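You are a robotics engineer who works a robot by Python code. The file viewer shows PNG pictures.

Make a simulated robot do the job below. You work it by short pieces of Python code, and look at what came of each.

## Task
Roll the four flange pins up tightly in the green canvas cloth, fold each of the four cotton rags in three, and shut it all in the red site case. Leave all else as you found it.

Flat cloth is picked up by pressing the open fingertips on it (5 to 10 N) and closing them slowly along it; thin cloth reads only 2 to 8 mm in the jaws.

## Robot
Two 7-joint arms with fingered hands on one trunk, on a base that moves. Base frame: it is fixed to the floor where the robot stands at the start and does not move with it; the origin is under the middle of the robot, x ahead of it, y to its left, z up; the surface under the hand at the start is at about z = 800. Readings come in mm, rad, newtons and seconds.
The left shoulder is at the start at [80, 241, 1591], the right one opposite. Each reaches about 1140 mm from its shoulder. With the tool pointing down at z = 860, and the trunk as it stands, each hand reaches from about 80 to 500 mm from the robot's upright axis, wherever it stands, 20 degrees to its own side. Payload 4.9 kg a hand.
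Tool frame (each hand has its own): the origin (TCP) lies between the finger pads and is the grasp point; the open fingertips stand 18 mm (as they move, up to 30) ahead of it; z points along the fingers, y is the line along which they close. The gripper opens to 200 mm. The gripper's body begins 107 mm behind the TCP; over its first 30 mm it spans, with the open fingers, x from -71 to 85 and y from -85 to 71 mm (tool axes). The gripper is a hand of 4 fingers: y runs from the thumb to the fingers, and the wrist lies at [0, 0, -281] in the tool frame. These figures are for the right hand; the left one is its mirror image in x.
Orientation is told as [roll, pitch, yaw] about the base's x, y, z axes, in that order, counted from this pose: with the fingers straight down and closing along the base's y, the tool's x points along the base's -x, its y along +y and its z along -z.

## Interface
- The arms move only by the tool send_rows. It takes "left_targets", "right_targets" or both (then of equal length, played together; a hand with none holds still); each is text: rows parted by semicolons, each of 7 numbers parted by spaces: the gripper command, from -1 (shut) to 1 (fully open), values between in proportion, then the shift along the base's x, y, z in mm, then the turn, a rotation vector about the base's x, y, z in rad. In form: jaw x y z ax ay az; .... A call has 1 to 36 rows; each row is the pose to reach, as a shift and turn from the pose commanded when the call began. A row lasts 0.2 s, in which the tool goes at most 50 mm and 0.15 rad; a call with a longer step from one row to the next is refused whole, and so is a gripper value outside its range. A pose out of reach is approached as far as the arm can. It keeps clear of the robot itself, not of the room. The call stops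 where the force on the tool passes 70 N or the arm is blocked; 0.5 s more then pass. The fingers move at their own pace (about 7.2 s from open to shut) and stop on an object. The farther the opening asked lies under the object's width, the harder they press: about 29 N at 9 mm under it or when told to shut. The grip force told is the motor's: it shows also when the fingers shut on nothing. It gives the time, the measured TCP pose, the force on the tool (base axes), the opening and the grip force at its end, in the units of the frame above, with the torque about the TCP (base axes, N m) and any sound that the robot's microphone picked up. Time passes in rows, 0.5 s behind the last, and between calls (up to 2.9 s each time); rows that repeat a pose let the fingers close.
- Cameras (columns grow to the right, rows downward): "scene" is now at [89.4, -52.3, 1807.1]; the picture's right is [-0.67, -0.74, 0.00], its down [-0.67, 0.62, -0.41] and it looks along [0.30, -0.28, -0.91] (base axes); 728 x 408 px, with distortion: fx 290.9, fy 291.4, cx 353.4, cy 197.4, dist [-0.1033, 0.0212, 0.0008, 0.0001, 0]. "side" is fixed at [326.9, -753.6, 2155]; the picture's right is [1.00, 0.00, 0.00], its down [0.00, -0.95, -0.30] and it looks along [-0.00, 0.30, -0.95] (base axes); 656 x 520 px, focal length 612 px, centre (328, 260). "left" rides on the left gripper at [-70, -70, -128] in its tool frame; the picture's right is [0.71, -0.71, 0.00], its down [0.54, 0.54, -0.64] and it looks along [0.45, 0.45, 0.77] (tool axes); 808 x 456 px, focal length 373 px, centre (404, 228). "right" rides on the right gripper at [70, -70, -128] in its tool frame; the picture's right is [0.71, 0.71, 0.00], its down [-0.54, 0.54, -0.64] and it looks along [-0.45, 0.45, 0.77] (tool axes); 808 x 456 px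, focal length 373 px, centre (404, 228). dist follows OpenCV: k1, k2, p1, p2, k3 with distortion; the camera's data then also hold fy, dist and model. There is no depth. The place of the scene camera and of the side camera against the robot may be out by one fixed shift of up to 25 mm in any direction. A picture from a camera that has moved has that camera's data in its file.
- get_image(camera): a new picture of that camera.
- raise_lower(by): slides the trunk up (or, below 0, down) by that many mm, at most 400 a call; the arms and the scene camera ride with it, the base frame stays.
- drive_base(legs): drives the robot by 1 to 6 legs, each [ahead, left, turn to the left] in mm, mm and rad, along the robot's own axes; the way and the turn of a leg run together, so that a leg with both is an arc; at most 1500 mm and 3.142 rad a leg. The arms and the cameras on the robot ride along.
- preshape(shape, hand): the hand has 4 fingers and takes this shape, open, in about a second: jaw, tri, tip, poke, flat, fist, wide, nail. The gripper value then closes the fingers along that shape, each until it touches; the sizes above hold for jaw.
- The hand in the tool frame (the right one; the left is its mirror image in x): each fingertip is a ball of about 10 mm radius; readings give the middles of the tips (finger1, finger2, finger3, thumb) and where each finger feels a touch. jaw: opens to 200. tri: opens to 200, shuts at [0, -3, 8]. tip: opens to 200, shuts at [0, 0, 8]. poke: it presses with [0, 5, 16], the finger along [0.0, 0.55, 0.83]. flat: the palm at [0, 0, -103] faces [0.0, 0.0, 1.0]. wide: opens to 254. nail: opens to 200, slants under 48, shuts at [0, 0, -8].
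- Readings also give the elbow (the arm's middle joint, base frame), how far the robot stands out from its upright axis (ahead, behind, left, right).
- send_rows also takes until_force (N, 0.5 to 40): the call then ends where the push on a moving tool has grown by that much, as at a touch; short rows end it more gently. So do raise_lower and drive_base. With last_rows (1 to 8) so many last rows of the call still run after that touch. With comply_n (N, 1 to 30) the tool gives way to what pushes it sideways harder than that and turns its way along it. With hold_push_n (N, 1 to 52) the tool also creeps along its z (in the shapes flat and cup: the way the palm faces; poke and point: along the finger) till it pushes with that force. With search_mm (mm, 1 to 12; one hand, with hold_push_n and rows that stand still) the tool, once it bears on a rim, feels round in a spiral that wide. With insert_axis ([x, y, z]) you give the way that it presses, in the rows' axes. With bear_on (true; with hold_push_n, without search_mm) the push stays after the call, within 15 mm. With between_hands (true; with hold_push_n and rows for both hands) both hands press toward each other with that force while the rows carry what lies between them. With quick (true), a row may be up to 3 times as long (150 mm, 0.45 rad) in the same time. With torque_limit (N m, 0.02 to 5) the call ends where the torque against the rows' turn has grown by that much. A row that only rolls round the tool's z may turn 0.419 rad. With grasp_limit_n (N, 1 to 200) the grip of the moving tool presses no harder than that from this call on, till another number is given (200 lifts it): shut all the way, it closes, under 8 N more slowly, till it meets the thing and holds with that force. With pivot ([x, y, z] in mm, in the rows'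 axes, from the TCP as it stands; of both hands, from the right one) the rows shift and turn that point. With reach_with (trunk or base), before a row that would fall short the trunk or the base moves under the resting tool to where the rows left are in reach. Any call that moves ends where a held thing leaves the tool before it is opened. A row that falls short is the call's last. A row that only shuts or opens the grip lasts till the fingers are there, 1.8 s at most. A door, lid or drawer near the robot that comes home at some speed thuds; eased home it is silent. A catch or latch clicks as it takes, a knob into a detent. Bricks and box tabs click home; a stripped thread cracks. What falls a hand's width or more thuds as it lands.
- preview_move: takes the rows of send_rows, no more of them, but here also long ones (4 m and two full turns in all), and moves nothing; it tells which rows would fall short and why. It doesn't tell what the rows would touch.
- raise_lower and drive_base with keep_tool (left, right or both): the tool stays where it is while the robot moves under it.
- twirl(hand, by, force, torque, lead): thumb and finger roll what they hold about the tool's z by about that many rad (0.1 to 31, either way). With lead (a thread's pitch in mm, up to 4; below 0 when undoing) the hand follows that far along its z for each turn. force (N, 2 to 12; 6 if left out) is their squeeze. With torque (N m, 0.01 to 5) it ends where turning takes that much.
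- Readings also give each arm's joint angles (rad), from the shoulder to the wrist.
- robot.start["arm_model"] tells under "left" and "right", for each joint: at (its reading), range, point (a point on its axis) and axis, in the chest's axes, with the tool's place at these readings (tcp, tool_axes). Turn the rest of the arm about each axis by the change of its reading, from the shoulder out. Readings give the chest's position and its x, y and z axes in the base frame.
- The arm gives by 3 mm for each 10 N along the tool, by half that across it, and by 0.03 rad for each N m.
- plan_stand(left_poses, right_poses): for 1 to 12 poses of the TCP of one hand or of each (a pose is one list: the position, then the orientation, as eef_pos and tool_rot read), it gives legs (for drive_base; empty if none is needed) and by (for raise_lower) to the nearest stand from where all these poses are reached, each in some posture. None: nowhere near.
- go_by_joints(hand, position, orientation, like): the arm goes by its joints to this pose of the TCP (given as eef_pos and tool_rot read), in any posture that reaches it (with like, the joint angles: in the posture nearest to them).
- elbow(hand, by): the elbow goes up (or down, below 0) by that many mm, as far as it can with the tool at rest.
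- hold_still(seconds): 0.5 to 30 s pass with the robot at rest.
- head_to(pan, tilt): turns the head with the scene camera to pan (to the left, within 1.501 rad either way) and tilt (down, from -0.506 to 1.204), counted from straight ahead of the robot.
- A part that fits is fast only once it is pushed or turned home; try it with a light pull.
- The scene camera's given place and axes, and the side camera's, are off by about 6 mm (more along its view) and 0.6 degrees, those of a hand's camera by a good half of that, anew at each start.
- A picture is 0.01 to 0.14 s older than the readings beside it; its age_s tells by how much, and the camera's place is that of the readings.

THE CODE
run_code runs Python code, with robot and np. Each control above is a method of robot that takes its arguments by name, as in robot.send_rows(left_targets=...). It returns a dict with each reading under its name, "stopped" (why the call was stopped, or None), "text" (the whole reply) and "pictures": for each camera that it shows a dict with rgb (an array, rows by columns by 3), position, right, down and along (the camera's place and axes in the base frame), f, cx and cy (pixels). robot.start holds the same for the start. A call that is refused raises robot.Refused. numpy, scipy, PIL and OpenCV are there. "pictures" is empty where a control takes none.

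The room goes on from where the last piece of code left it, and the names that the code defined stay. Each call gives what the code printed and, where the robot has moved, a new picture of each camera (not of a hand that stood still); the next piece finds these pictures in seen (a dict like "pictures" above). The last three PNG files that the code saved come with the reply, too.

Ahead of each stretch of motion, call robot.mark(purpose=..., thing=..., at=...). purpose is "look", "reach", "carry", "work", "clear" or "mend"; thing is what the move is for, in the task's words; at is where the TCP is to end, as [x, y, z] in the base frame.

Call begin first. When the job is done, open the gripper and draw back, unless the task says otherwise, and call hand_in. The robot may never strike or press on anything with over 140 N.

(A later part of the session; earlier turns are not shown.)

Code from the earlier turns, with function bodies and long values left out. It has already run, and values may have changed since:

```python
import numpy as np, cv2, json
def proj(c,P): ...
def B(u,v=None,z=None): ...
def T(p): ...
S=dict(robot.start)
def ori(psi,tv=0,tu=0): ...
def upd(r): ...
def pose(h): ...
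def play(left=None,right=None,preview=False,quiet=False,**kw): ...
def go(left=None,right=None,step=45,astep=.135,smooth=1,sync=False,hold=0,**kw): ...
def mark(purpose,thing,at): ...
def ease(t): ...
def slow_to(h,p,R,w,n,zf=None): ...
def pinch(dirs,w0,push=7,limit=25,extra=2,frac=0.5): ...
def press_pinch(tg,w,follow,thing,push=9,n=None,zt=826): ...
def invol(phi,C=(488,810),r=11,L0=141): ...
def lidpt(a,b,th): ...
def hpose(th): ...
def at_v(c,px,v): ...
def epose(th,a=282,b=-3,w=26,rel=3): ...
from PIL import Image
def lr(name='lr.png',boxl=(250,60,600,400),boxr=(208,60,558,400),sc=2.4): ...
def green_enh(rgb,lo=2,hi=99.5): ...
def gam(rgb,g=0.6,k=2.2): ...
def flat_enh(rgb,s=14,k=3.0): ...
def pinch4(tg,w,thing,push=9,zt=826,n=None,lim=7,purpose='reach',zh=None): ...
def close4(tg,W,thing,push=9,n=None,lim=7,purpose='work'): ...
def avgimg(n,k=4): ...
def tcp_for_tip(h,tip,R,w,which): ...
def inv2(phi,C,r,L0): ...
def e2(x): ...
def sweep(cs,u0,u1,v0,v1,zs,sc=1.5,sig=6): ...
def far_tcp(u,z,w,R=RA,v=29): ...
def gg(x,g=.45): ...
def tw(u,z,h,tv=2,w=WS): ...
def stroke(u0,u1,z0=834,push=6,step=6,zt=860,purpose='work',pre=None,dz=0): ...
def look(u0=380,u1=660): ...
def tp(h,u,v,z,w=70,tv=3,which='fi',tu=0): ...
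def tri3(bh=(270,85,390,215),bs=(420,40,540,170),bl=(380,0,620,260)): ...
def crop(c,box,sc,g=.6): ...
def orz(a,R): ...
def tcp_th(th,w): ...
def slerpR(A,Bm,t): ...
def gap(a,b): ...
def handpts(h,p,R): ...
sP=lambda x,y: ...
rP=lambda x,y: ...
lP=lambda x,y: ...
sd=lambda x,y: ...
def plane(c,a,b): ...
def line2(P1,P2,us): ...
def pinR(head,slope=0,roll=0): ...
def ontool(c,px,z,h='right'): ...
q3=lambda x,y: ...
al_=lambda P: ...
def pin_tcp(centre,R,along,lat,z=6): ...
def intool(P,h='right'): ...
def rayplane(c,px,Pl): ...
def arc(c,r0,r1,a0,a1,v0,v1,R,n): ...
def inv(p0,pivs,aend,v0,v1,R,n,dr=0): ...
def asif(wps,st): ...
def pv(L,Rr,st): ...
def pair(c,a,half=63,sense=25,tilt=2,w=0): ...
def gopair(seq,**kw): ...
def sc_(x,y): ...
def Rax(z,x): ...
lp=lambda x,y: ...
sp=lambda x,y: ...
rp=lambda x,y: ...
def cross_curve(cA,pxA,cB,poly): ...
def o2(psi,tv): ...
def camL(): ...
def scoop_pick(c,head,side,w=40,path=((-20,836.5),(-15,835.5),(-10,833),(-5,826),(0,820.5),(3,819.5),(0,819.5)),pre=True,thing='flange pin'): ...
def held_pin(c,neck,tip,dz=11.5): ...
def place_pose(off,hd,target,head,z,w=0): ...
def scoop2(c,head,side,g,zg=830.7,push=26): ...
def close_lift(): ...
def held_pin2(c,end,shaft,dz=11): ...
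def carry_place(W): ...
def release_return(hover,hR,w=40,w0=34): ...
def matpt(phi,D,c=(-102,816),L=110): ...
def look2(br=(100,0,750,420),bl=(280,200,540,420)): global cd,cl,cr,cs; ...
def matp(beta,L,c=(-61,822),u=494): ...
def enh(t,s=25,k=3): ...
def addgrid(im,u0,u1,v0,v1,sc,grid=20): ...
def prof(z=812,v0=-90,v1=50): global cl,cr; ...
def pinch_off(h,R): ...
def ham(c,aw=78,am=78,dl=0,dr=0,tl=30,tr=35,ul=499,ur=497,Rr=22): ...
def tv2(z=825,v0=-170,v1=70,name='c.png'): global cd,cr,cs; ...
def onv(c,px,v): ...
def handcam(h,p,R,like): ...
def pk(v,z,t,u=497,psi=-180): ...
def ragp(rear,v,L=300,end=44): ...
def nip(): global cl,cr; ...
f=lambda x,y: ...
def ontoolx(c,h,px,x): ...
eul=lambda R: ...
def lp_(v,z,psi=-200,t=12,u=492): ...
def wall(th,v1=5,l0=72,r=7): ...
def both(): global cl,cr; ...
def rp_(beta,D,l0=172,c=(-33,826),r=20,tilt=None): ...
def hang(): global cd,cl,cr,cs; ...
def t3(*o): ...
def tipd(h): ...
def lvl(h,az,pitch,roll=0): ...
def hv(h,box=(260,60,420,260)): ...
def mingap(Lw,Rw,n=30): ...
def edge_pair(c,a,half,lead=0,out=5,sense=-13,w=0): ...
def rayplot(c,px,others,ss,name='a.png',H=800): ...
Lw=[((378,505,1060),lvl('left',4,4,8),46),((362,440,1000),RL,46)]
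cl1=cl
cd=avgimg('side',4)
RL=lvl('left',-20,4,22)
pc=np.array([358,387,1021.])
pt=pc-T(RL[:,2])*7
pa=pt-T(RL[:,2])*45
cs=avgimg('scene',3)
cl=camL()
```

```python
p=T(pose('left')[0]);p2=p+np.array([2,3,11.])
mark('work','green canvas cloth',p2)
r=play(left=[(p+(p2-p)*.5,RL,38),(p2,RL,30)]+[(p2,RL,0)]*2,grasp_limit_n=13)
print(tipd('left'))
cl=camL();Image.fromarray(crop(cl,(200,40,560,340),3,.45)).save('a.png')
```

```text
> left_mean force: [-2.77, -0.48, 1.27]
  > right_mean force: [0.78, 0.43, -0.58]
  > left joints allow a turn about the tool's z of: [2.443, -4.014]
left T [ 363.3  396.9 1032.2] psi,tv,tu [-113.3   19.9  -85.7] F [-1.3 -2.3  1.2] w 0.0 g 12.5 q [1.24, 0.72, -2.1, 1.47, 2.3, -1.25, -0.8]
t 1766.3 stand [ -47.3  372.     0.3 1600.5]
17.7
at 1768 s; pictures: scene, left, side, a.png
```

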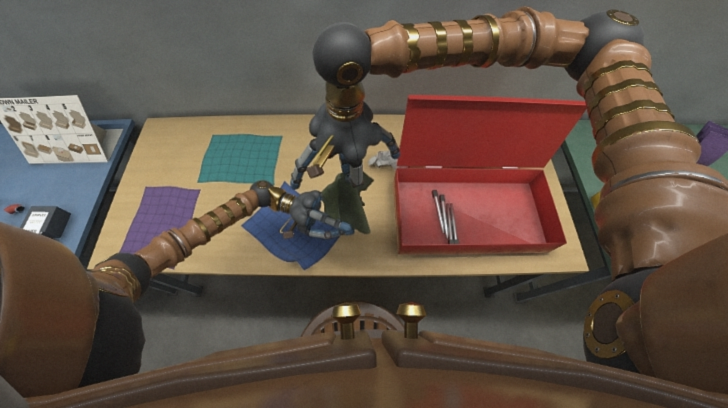

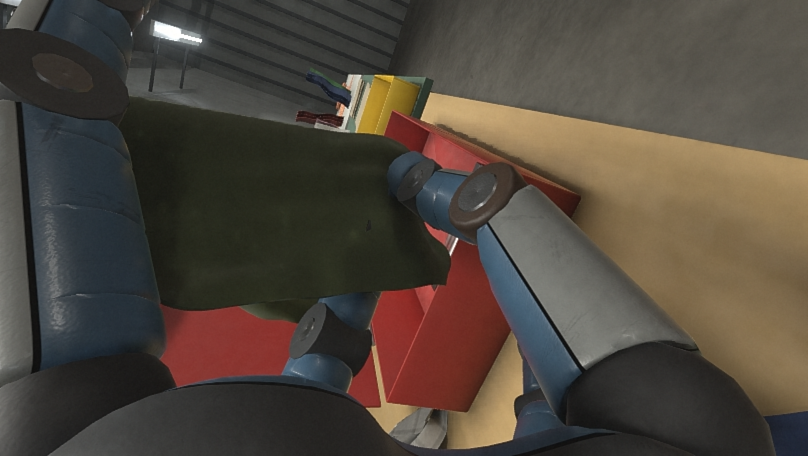

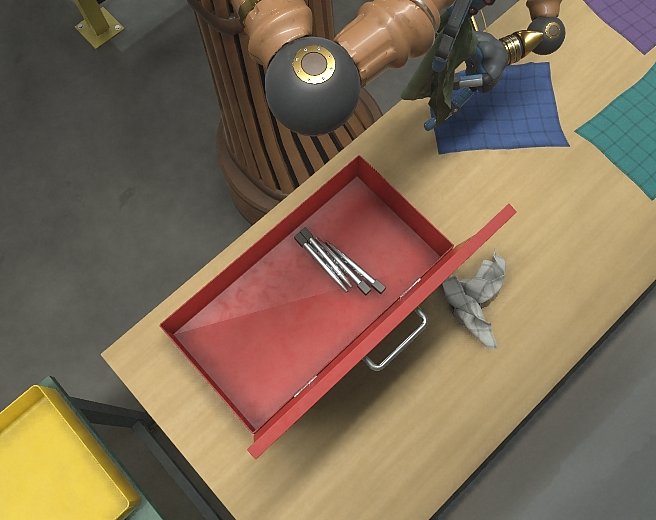

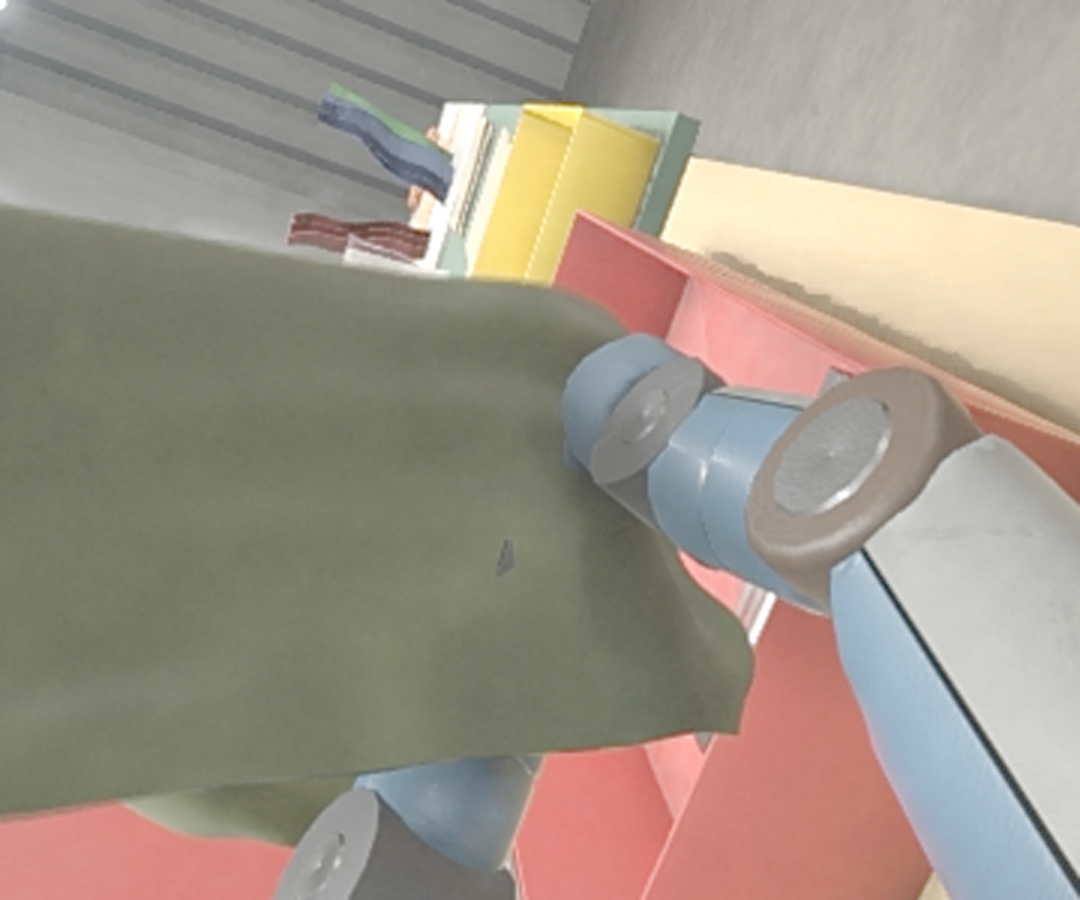

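```python
p=T(pose('left')[0]);p2=p-T(RL[:,2])*32+np.array([0,0,-3.])
mark('mend','green canvas cloth',p2)
r=play(left=[(p,RL,22)]+[(p+(p2-p)*k/4,RL,22) for k in range(1,5)]+[(p2,RL,22)],quiet=True)
cl=camL();Image.fromarray(crop(cl,(200,40,560,340),3,.45)).save('a.png')
```

```text
at 1772 s; pictures: scene, left, side, a.png
```

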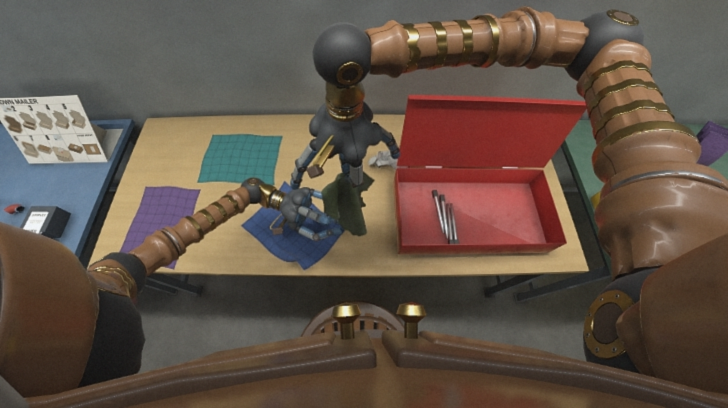

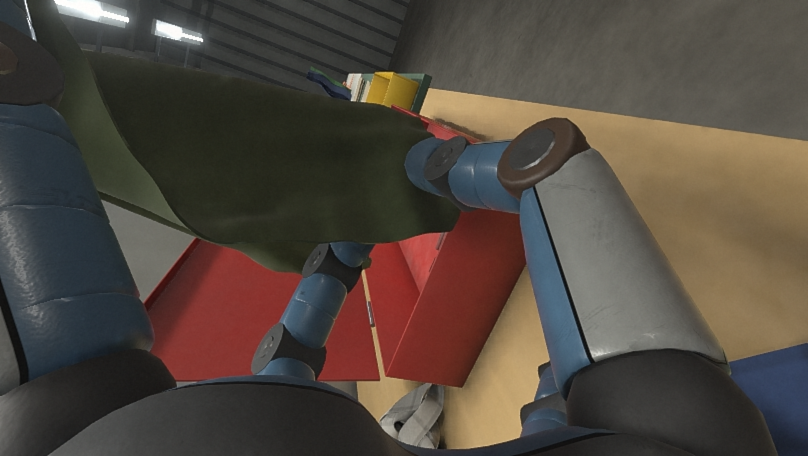

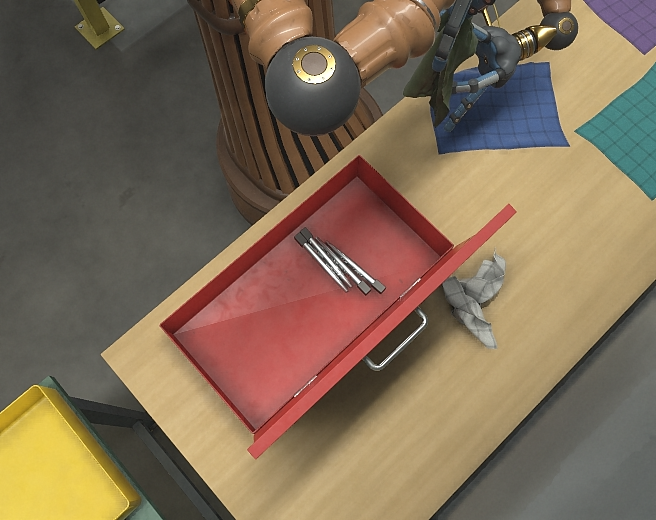

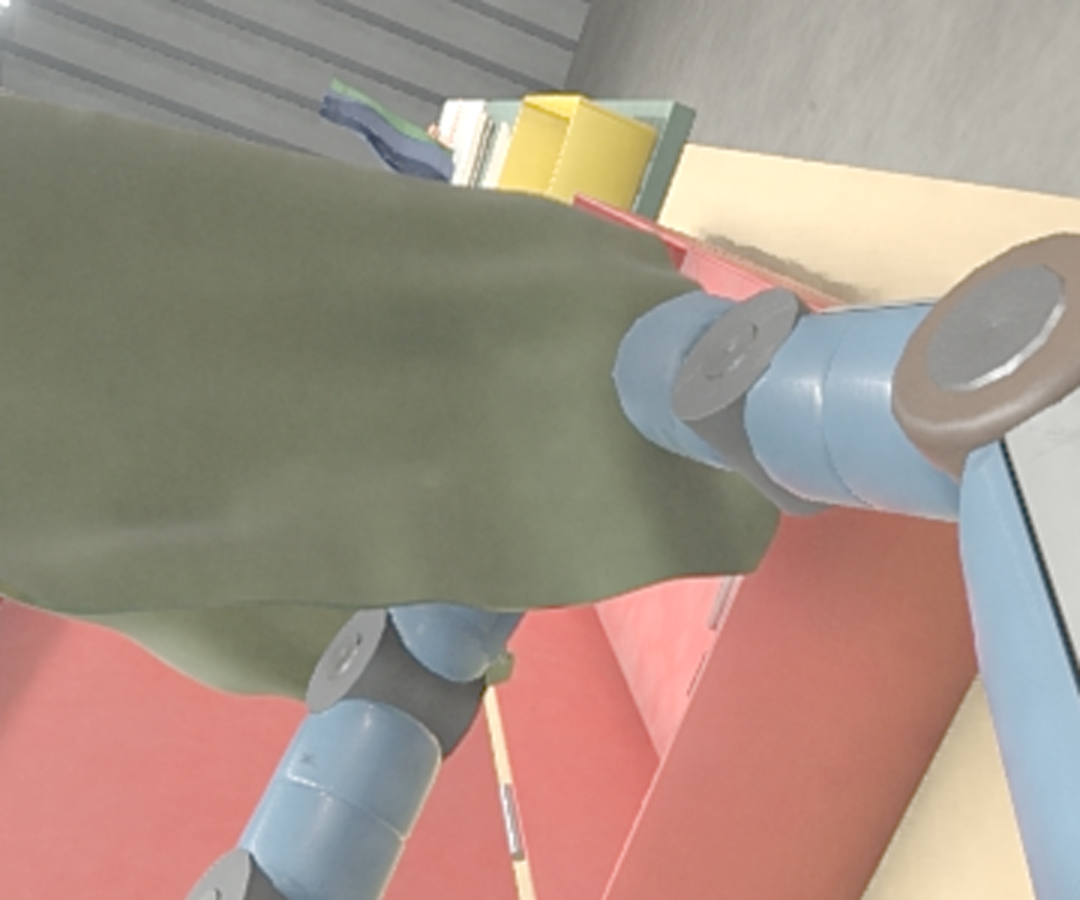

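```python
mark('work','green canvas cloth',T(pose('left')[0]))
p=T(pose('left')[0])
r=play(left=[(p,RL,0)]*2,grasp_limit_n=13,quiet=True);print(tipd('left'))
Lw=[((392,490,1075),slerpR(RL,ori(-110,0,-15),.2),0),((400,545,1180),slerpR(RL,ori(-110,0,-15),.6),0),((400,540,1280),ori(-110,0,-20),0)]
Rw=[((400,365,1285),ori(-74,0,6),0),((400,325,1235),ori(-82,0,22),0),((400,325,1150),ori(-90,0,48),0)]
print(mingap(Lw,Rw))
go(left=Lw,right=Rw,sync=True,preview=True)
```

```text
24.0
[(117, 252), (111, 248), (103, 244), (96, 240), (89, 238), (84, 237), (80, 236), (75, 234), (68, 229), (61, 223), (55, 218), (50, 214), (47, 211), (45, 210), (45, 210), (45, 211), (46, 213), (49, 216), (53, 217), (55, 215), (57, 212), (59, 211), (63, 212), (67, 213), (72, 217), (78, 221), (85, 227), (92, 234), (99, 240), (101, 243)]
every row is in reach
left fingertips at the last pose, as now bent (base frame): [[543.0, 30.0, 1338.0], [670.0, 67.0, 1272.0], [799.0, 133.0, 1245.0], [662.0, 85.0, 1270.0]]
right fingertips at the last pose, as now bent (base frame): [[571.0, -13.0, 1231.0], [512.0, -63.0, 1145.0], [457.0, -119.0, 1060.0], [499.0, -49.0, 1145.0]]
at 1774 s; pictures: scene, left, side
```

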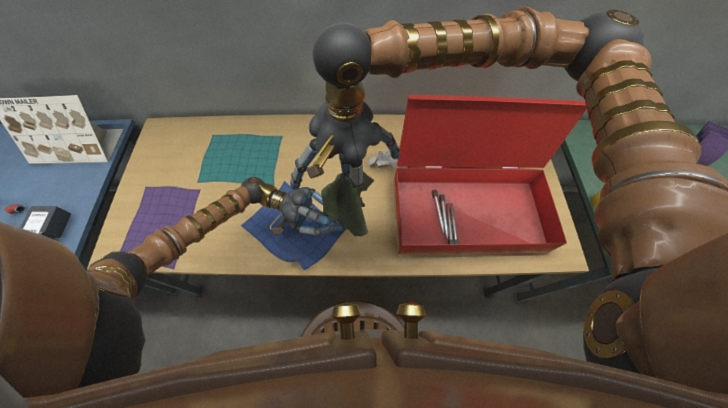

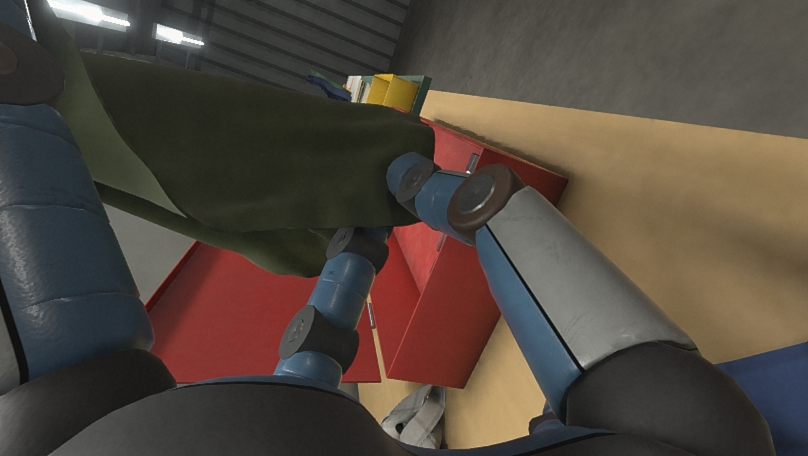

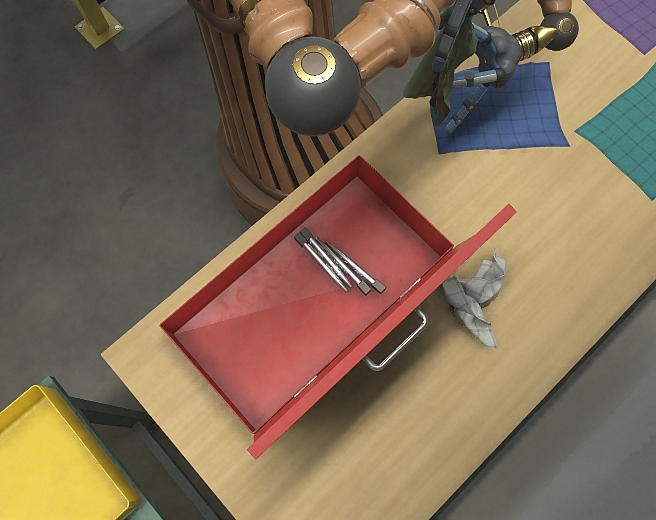

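```python
mark('mend','green canvas cloth',[400,540,1280])
r=play(left=[(p,RL,0)]*2,grasp_limit_n=14,quiet=True);print(tipd('left'),S['left_fingertips'])
if tipd('left')<23:
    r=go(left=Lw,right=Rw,sync=True,step=24,astep=.1,grasp_limit_n=15)
    print(tipd('left'),tipd('right'))
```

```text
18.2 [[-117.1, -0.7, 5.5], [0.6, 7.0, 11.2], [117.6, 0.2, 6.0], [1.1, -11.2, 11.5]]
  > left joints allow a turn about the tool's z of: [3.84, -2.094]
  > right joints allow a turn about the tool's z of: [2.269, -3.84]
left T [ 400.   539.8 1279.3] psi,tv,tu [-110.2    0.2  -20.3] F [-1.7 -0.6 -0.8] w 0.0 g 15.1 q [1.1, 1.9, -1.91, 2.45, 1.66, -0.77, 0.86]
right T [ 399.8  324.9 1149.4] psi,tv,tu [-90.1   0.1  47.8] F [-0.4 -0.1  0.7] w 8.4 g 15.0 q [1.36, 0.99, -2.02, 2.25, 1.36, -0.94, 0.86]
t 1779.9 stand [ -47.3  372.     0.3 1601. ]
17.4 19.0
at 1780 s; pictures: scene, right, left, side
```

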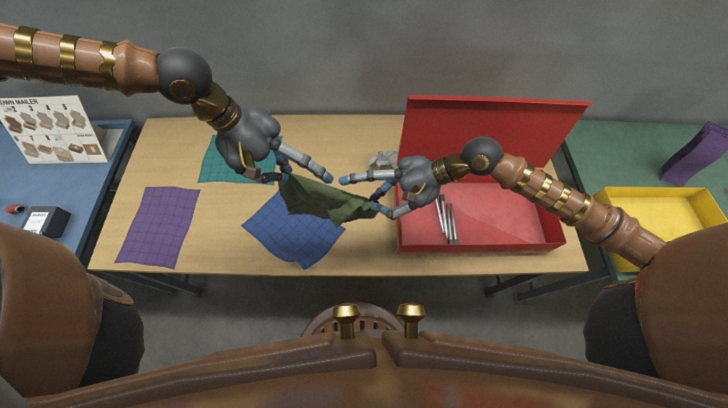

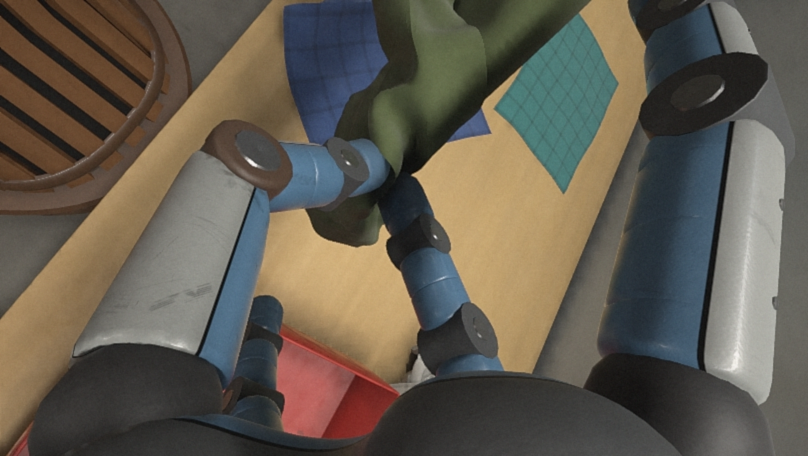

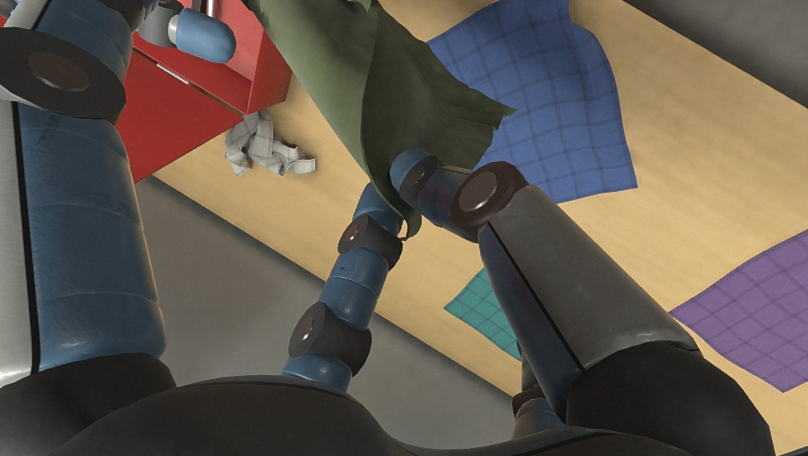

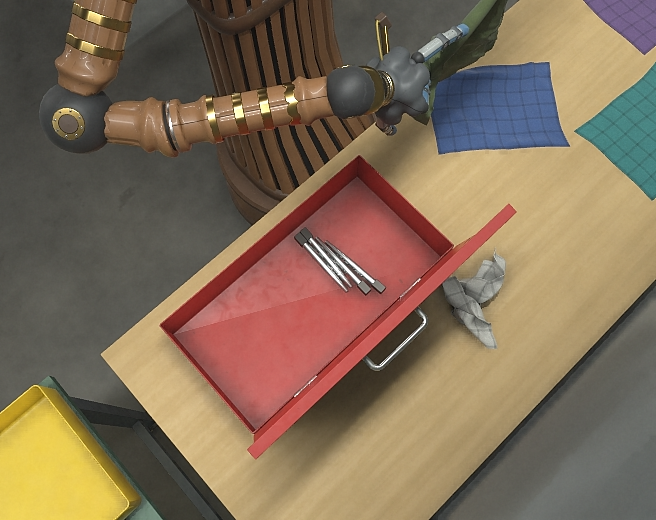

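```python
mark('mend','green canvas cloth',[400,330,1085])
Lw=[((400,520,1295),ori(-110,0,-18),0),((400,480,1310),ori(-110,0,-14),0)]
Rw=[((400,345,1110),ori(-90,0,62),14),((400,325,1085),lvl('right',5,5,0),42)]
print(mingap(Lw,Rw)[::3])
r=go(left=Lw,right=Rw,sync=True,step=14,astep=.07,hold=8)
hang();cr=avgimg('right',3);cs=avgimg('scene',4)
Image.fromarray(cv2.resize(gg(cr['rgb'],.5),None,fx=2,fy=2,interpolation=cv2.INTER_CUBIC)).save('a.png')
Image.fromarray(np.hstack([crop(cd,(420,0,540,130),6,.45),crop(cs,(260,130,380,260),6,.45)])).save('b.png')
```

```text
[(89, 239), (94, 238), (100, 238), (108, 240), (115, 242), (120, 245), (125, 247), (130, 250), (134, 253), (139, 256)]
  > left_mean force: [-0.95, 1.26, -0.4]
  > right_mean force: [1.27, -0.98, 0.15]
  > left joints allow a turn about the tool's z of: [4.014, -1.92]
  > right joints allow a turn about the tool's z of: [3.665, -2.793]
left T [ 399.7  480.3 1310.1] psi,tv,tu [-110.     0.2  -13.9] F [-1.7  0.1 -0.4] w 0.0 g 15.0 q [0.92, 1.88, -1.77, 2.45, 1.64, -0.97, 1.12]
right T [ 399.7  324.3 1085.5] psi,tv,tu [-90.5  -5.   85.1] F [1.6 0.2 0. ] w 41.8 g 0.1 q [1.72, 0.71, -2.27, 1.79, 2.19, -0.93, -0.24]
t 1784.9 stand [ -47.3  372.     0.3 1601.2]
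at 1790 s; pictures: scene, right, left, side, a.png, b.png
```

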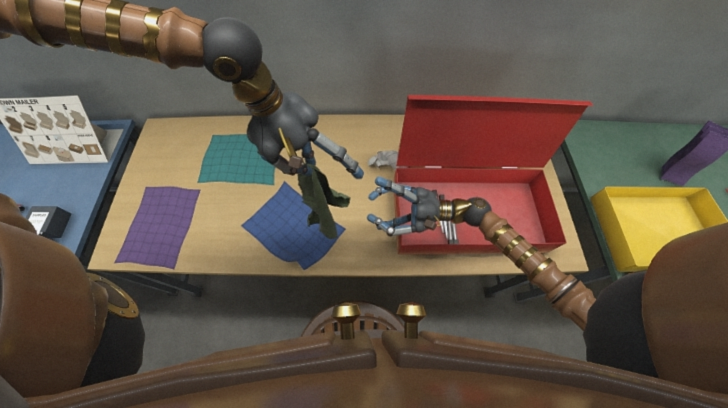

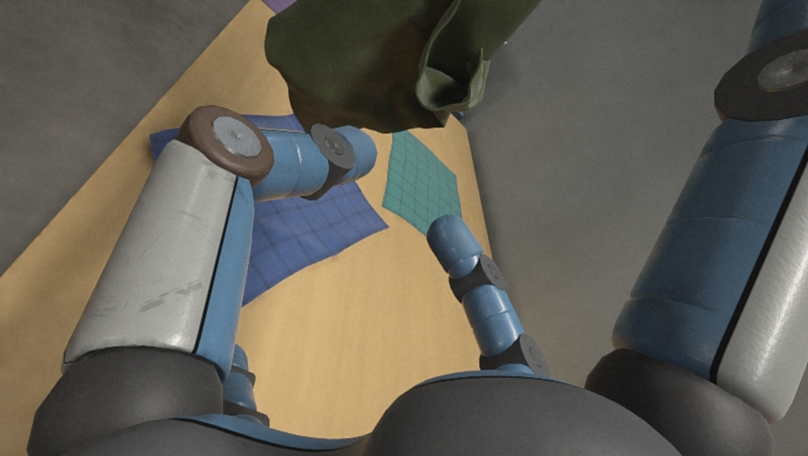

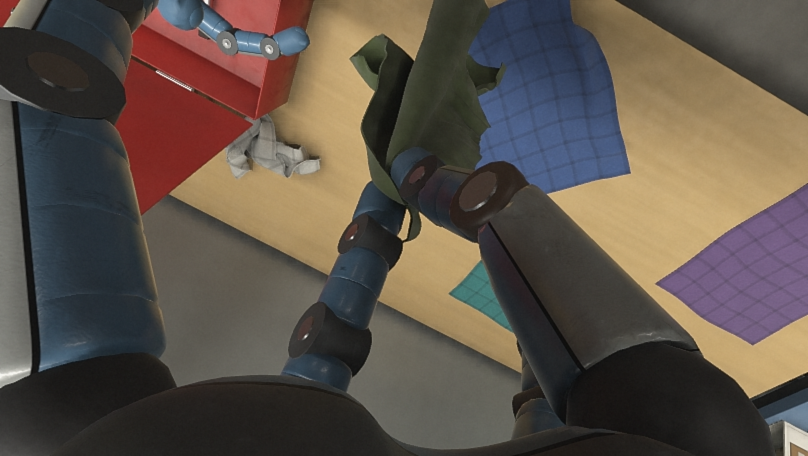

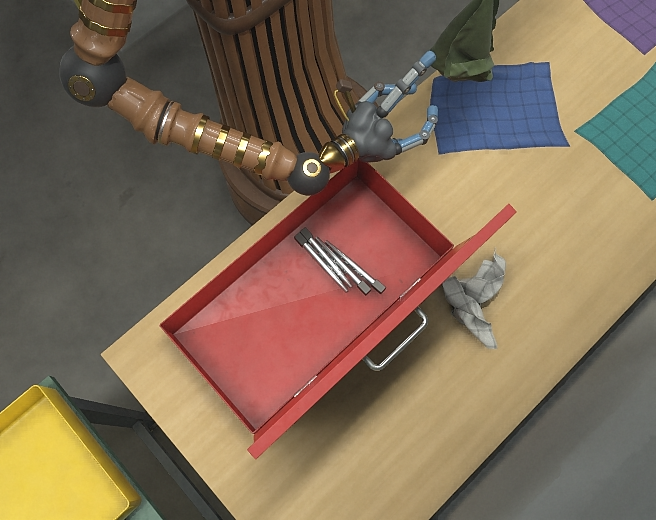

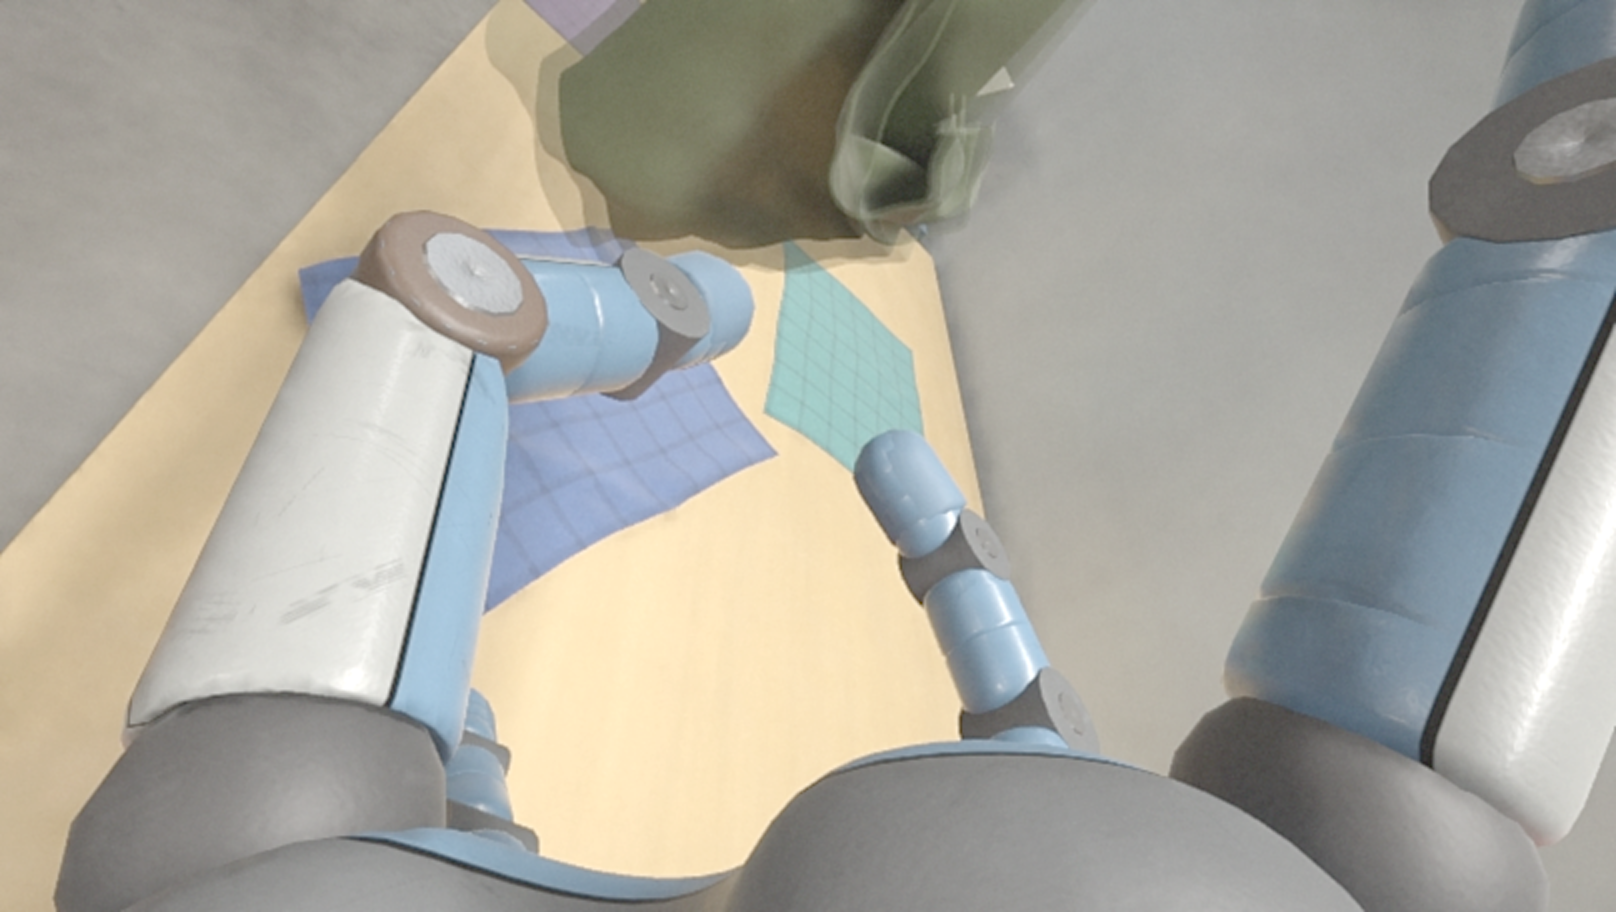

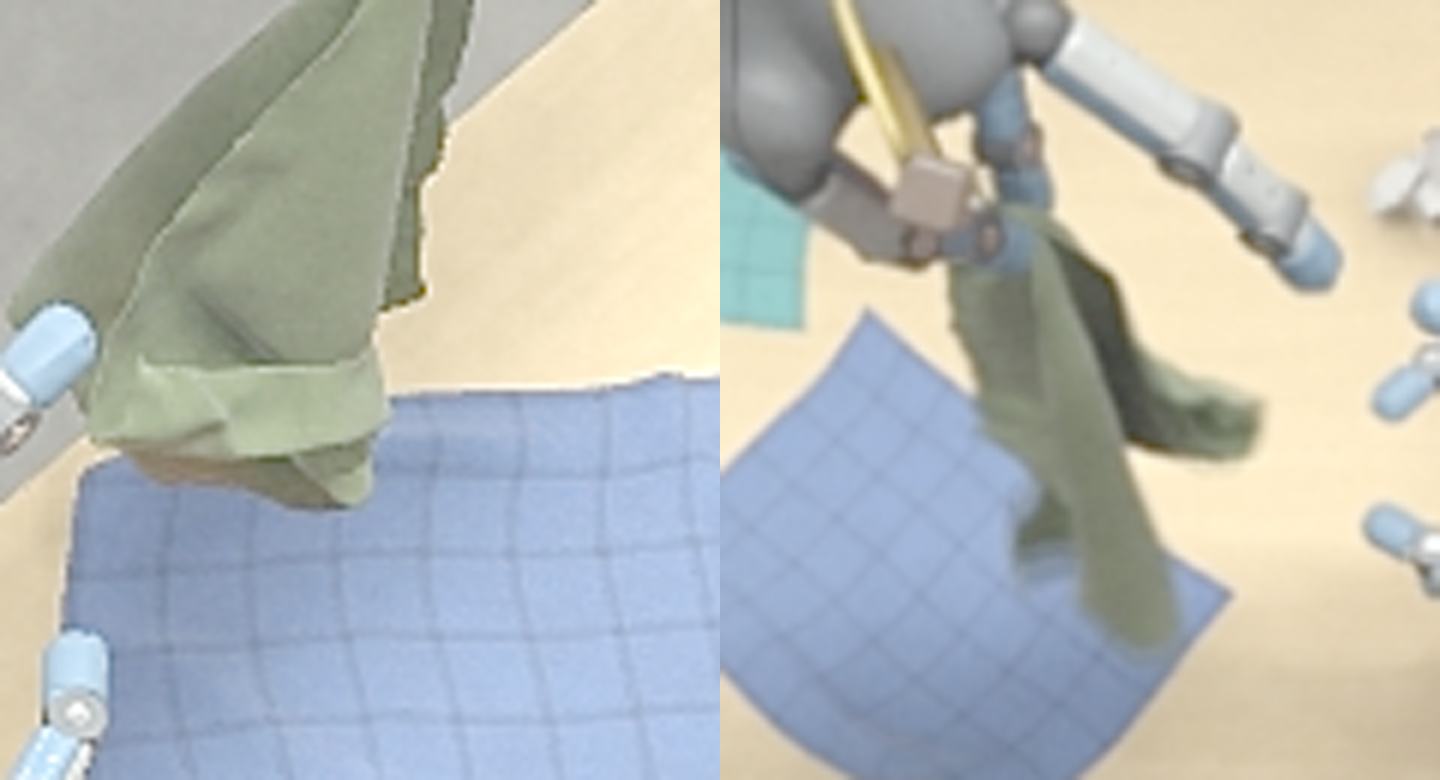

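```python
upd(robot.hold_still(seconds=6))
hang()
Image.fromarray(np.hstack([crop(cr,(250,0,570,180),3.2,.42)[:576],crop(cl,(330,0,530,180),3.2,.42)[:576]])).save('a.png')
Image.fromarray(np.hstack([crop(cd,(420,0,520,100),8,.45),crop(cs,(280,150,380,250),8,.45)])).save('b.png')
```

```text
at 1801 s; pictures: scene, side, a.png, b.png
```

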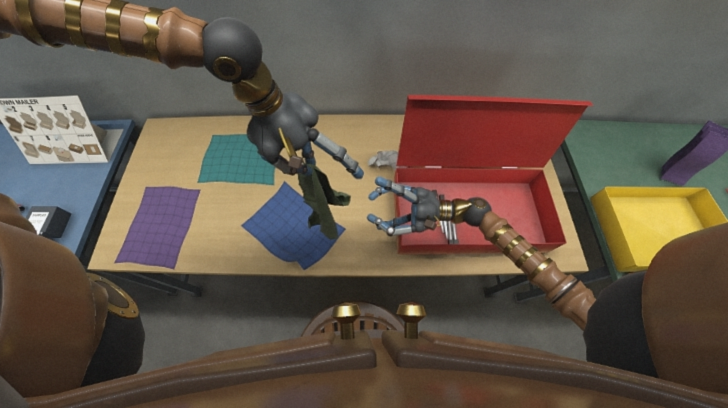

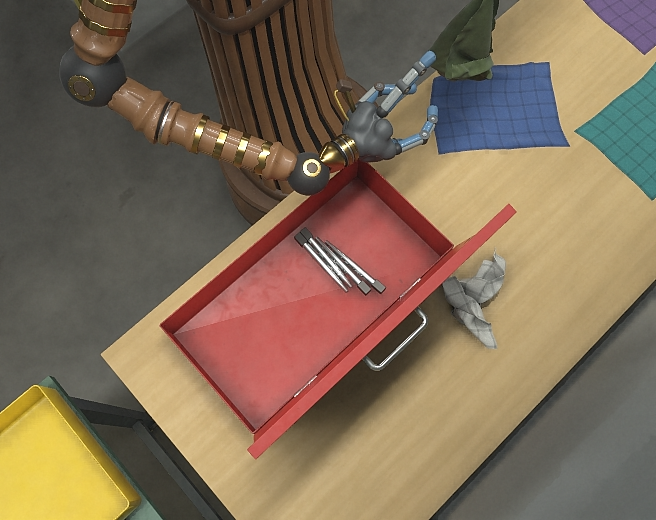

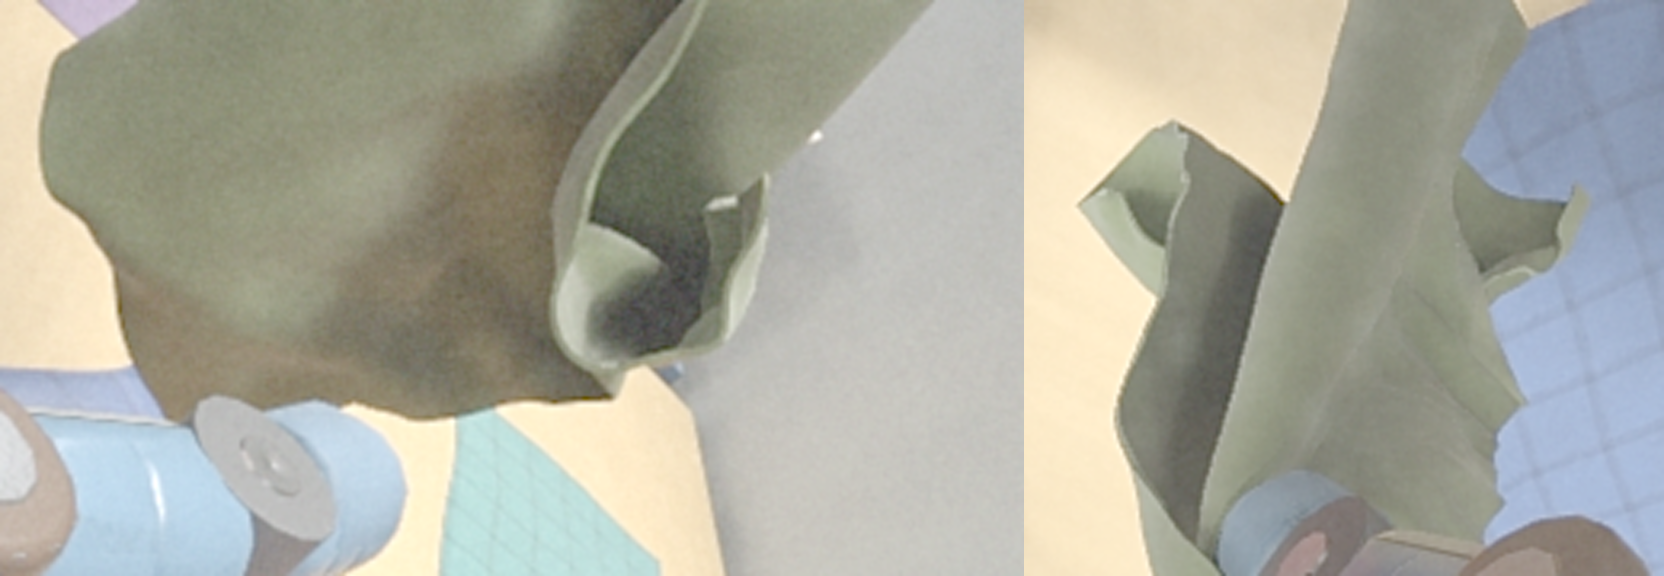

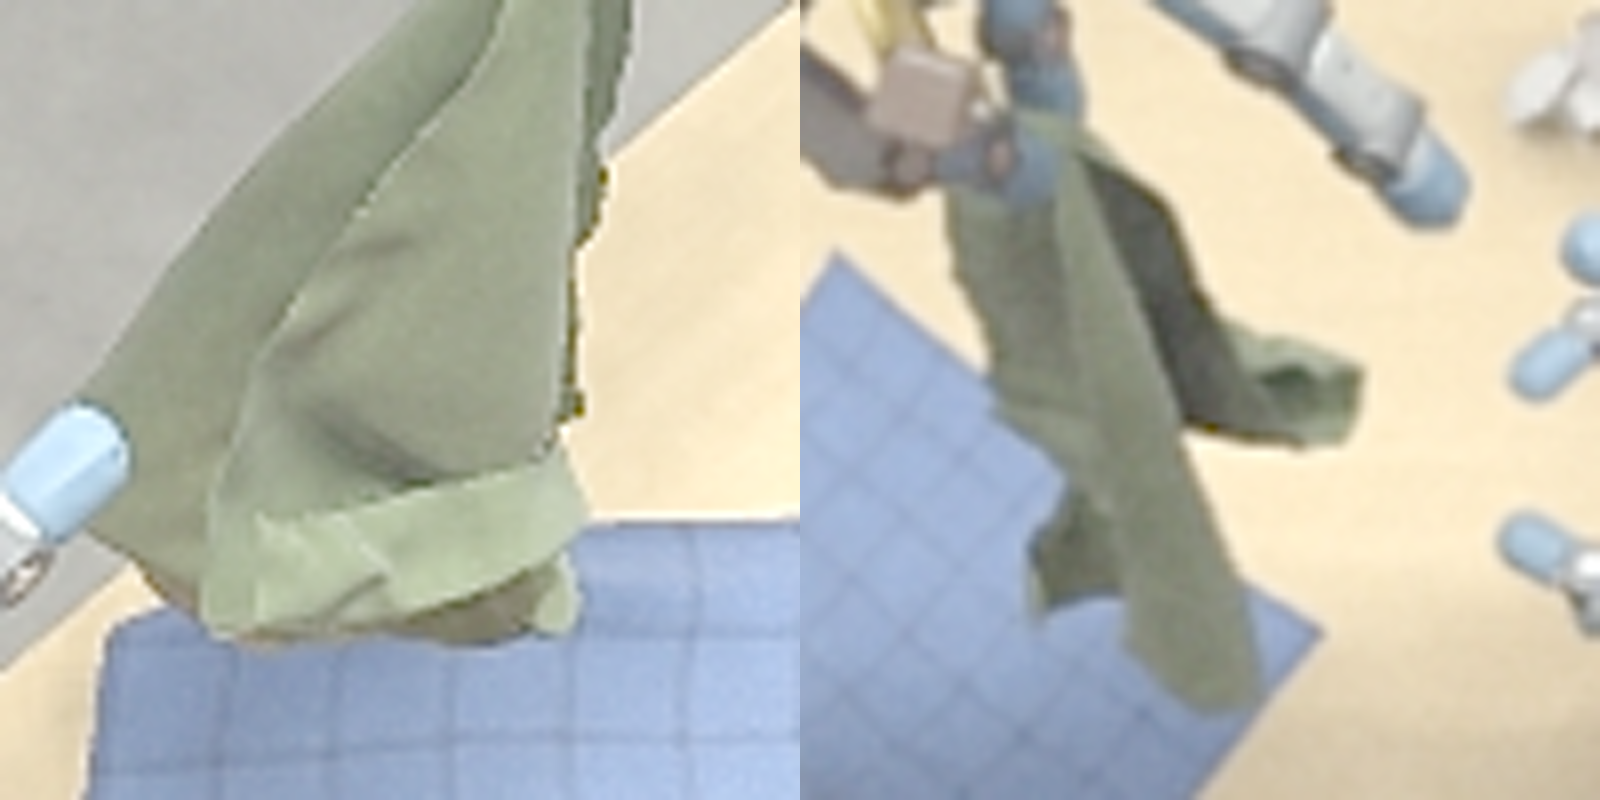

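```python
hang()
t3((cr,(434,114)),(cd,(446.9,78.5)));t3((cr,(489,56)),(cd,(452,64.4)));t3((cr,(434,114)),(cl,(377,38)));t3((cr,(476,107)),(cl,(347.5,64)))
Image.fromarray(np.hstack([crop(cr,(250,0,570,180),3.2,.42)[:576],crop(cl,(330,0,530,180),3.2,.42)[:576]])).save('b.png')
rayplot(cr,(424,80),[(cl,(330,0,470,200)),(cd,(420,0,510,110)),(cs,(300,150,380,250))],range(180,300,15))
```

```text
[ 409.  396. 1101.] [0.7, 0.7]
[ 407.  402. 1140.] [0.7, 0.7]
[ 399.  402. 1098.] [11.0, 11.0]
[ 416.  393. 1120.] [3.2, 3.2]
{180: [380.0, 371.0, 1118.0], 195: [386.0, 385.0, 1114.0], 210: [391.0, 398.0, 1110.0], 225: [396.0, 412.0, 1106.0], 240: [401.0, 426.0, 1102.0], 255: [406.0, 439.0, 1098.0], 270: [411.0, 453.0, 1094.0], 285: [416.0, 466.0, 1090.0]}
at 1806 s; pictures: b.png, a.png
```

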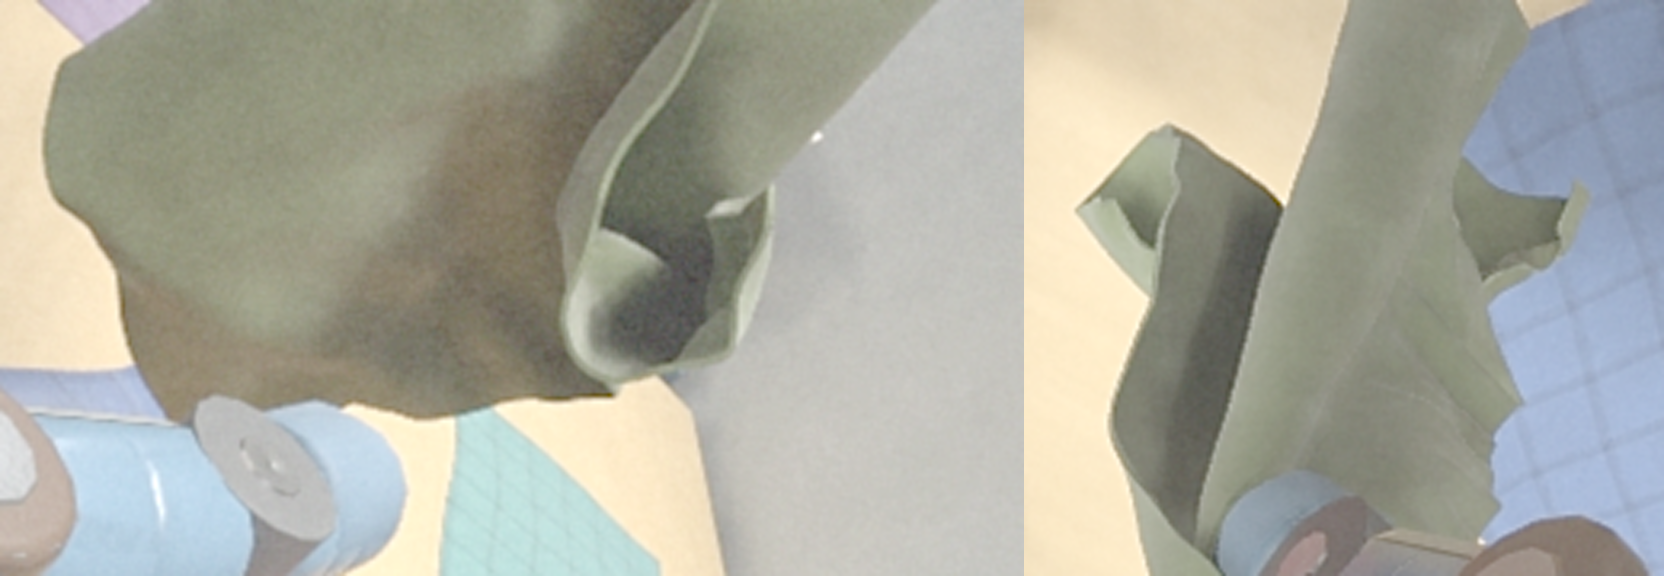

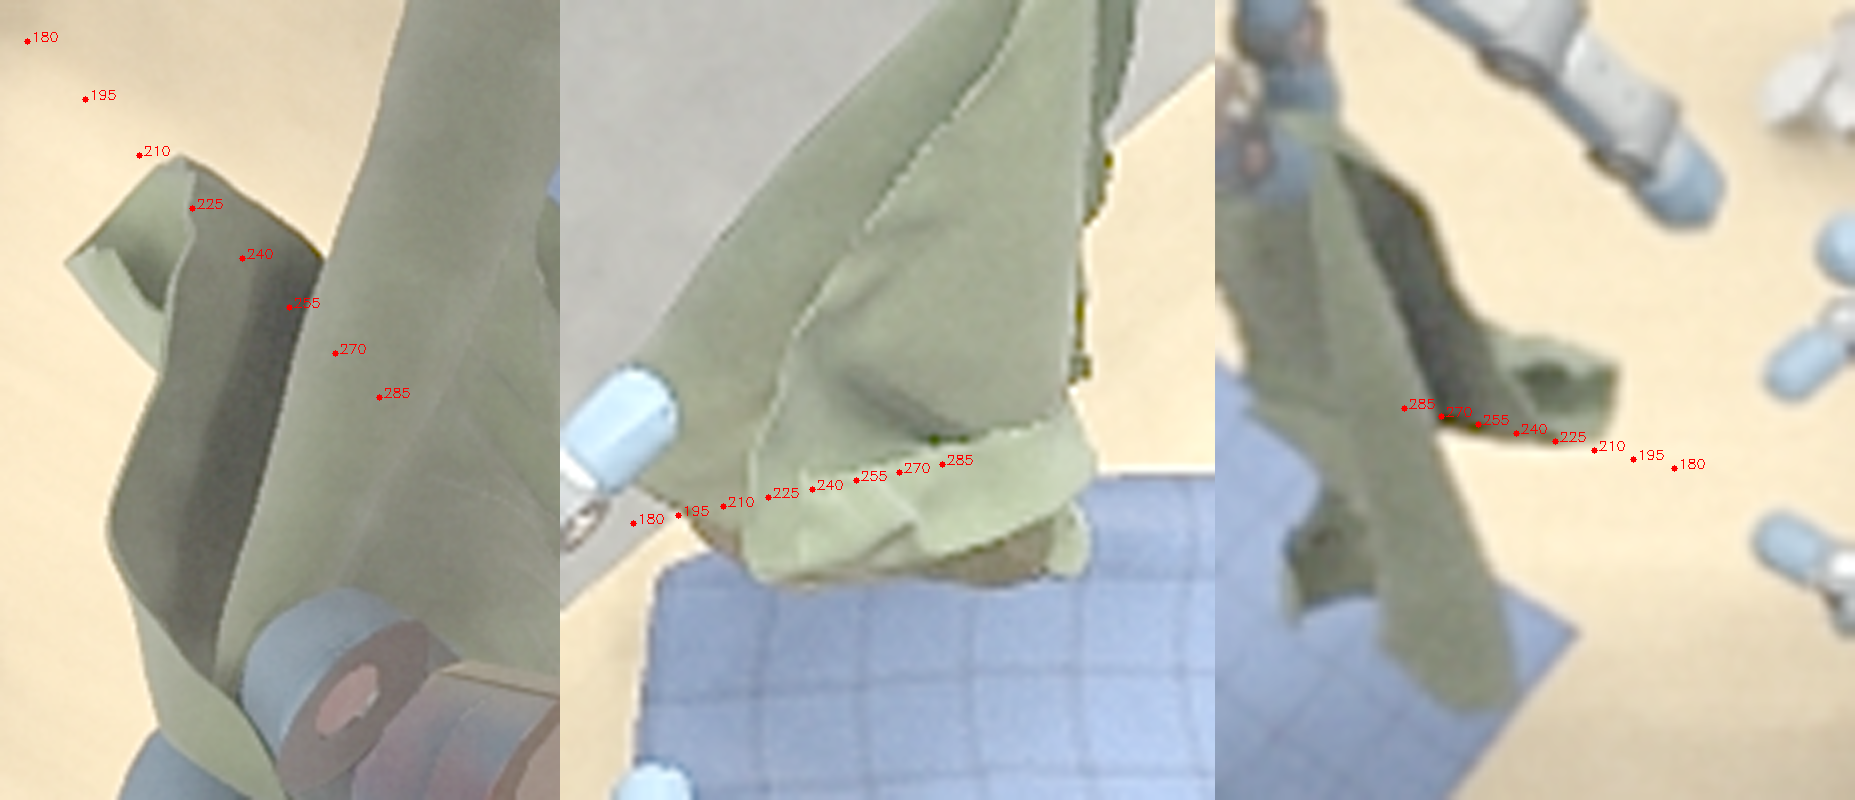

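```python
PL=(np.array([400,480,1310.]),ori(-110,0,-14),0)
for az,pi,ro in [(10,10,-35),(10,10,35),(10,5,-30),(10,5,-40),(10,15,-40)]:
    R_=lvl('right',az,pi,ro);pc=np.array([404,448,1144.]);pt=pc-T(R_[:,2])*7;pa=pt-T(R_[:,2])*55
    print(az,pi,ro,'x',T(R_[:,0]).round(2),'y',T(R_[:,1]).round(2),min(g[0] for g in mingap([PL,PL],[(pa,R_,36),(pt,R_,36)])))
```

```text
10 10 -35 x [-0.5  0.2  0.8] y [ 0.8 -0.   0.6] 65
10 10 35 x [0.6 0.  0.8] y [ 0.8 -0.2 -0.6] 93
10 5 -30 x [-0.5  0.2  0.9] y [ 0.9 -0.1  0.5] 63
10 5 -40 x [-0.6  0.2  0.8] y [ 0.8 -0.1  0.6] 75
10 15 -40 x [-0.6  0.3  0.7] y [0.8 0.  0.6] 66
at 1806 s; pictures: none, as the robot has not moved
```

```python
RR=lvl('right',10,8,-38);pc=np.array([404,448,1144.]);pt=pc-T(RR[:,2])*7;pa=pt-T(RR[:,2])*58
mark('reach','green canvas cloth',pa)
cr0=cr
r=go(right=[((397,350,1135),slerpR(pose('right')[1],RR,.6),32),(pa,RR,30)],step=18,astep=.1,hold=2)
hang()
im=crop(cr,(250,0,570,300),3,.42).copy()
for P in (pc,):
    a=proj(cr,B(P)[None])[0];cv2.circle(im,(int((a[0]-250)*3),int(a[1]*3)),5,(255,0,0),-1)
Image.fromarray(np.hstack([im,crop(cl,(300,0,480,200),4.5,.42)])).save('a.png')
```

```text
> left_mean force: [-0.56, 1.06, -0.49]
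  > right_mean force: [0.98, -0.22, 0.03]
  > right joints allow a turn about the tool's z of: [4.189, -2.443]
right T [ 393.5  384.6 1153.2] psi,tv,tu [-53.3  -9.7  82. ] F [ 0.7  0.4 -0.1] w 29.6 g 0.1 q [1.62, 0.81, -2.33, 2.07, 2.04, -0.57, -0.65]
t 1808.6 stand [ -47.3  372.     0.3 1600.6]
at 1810 s; pictures: scene, right, side, a.png
```

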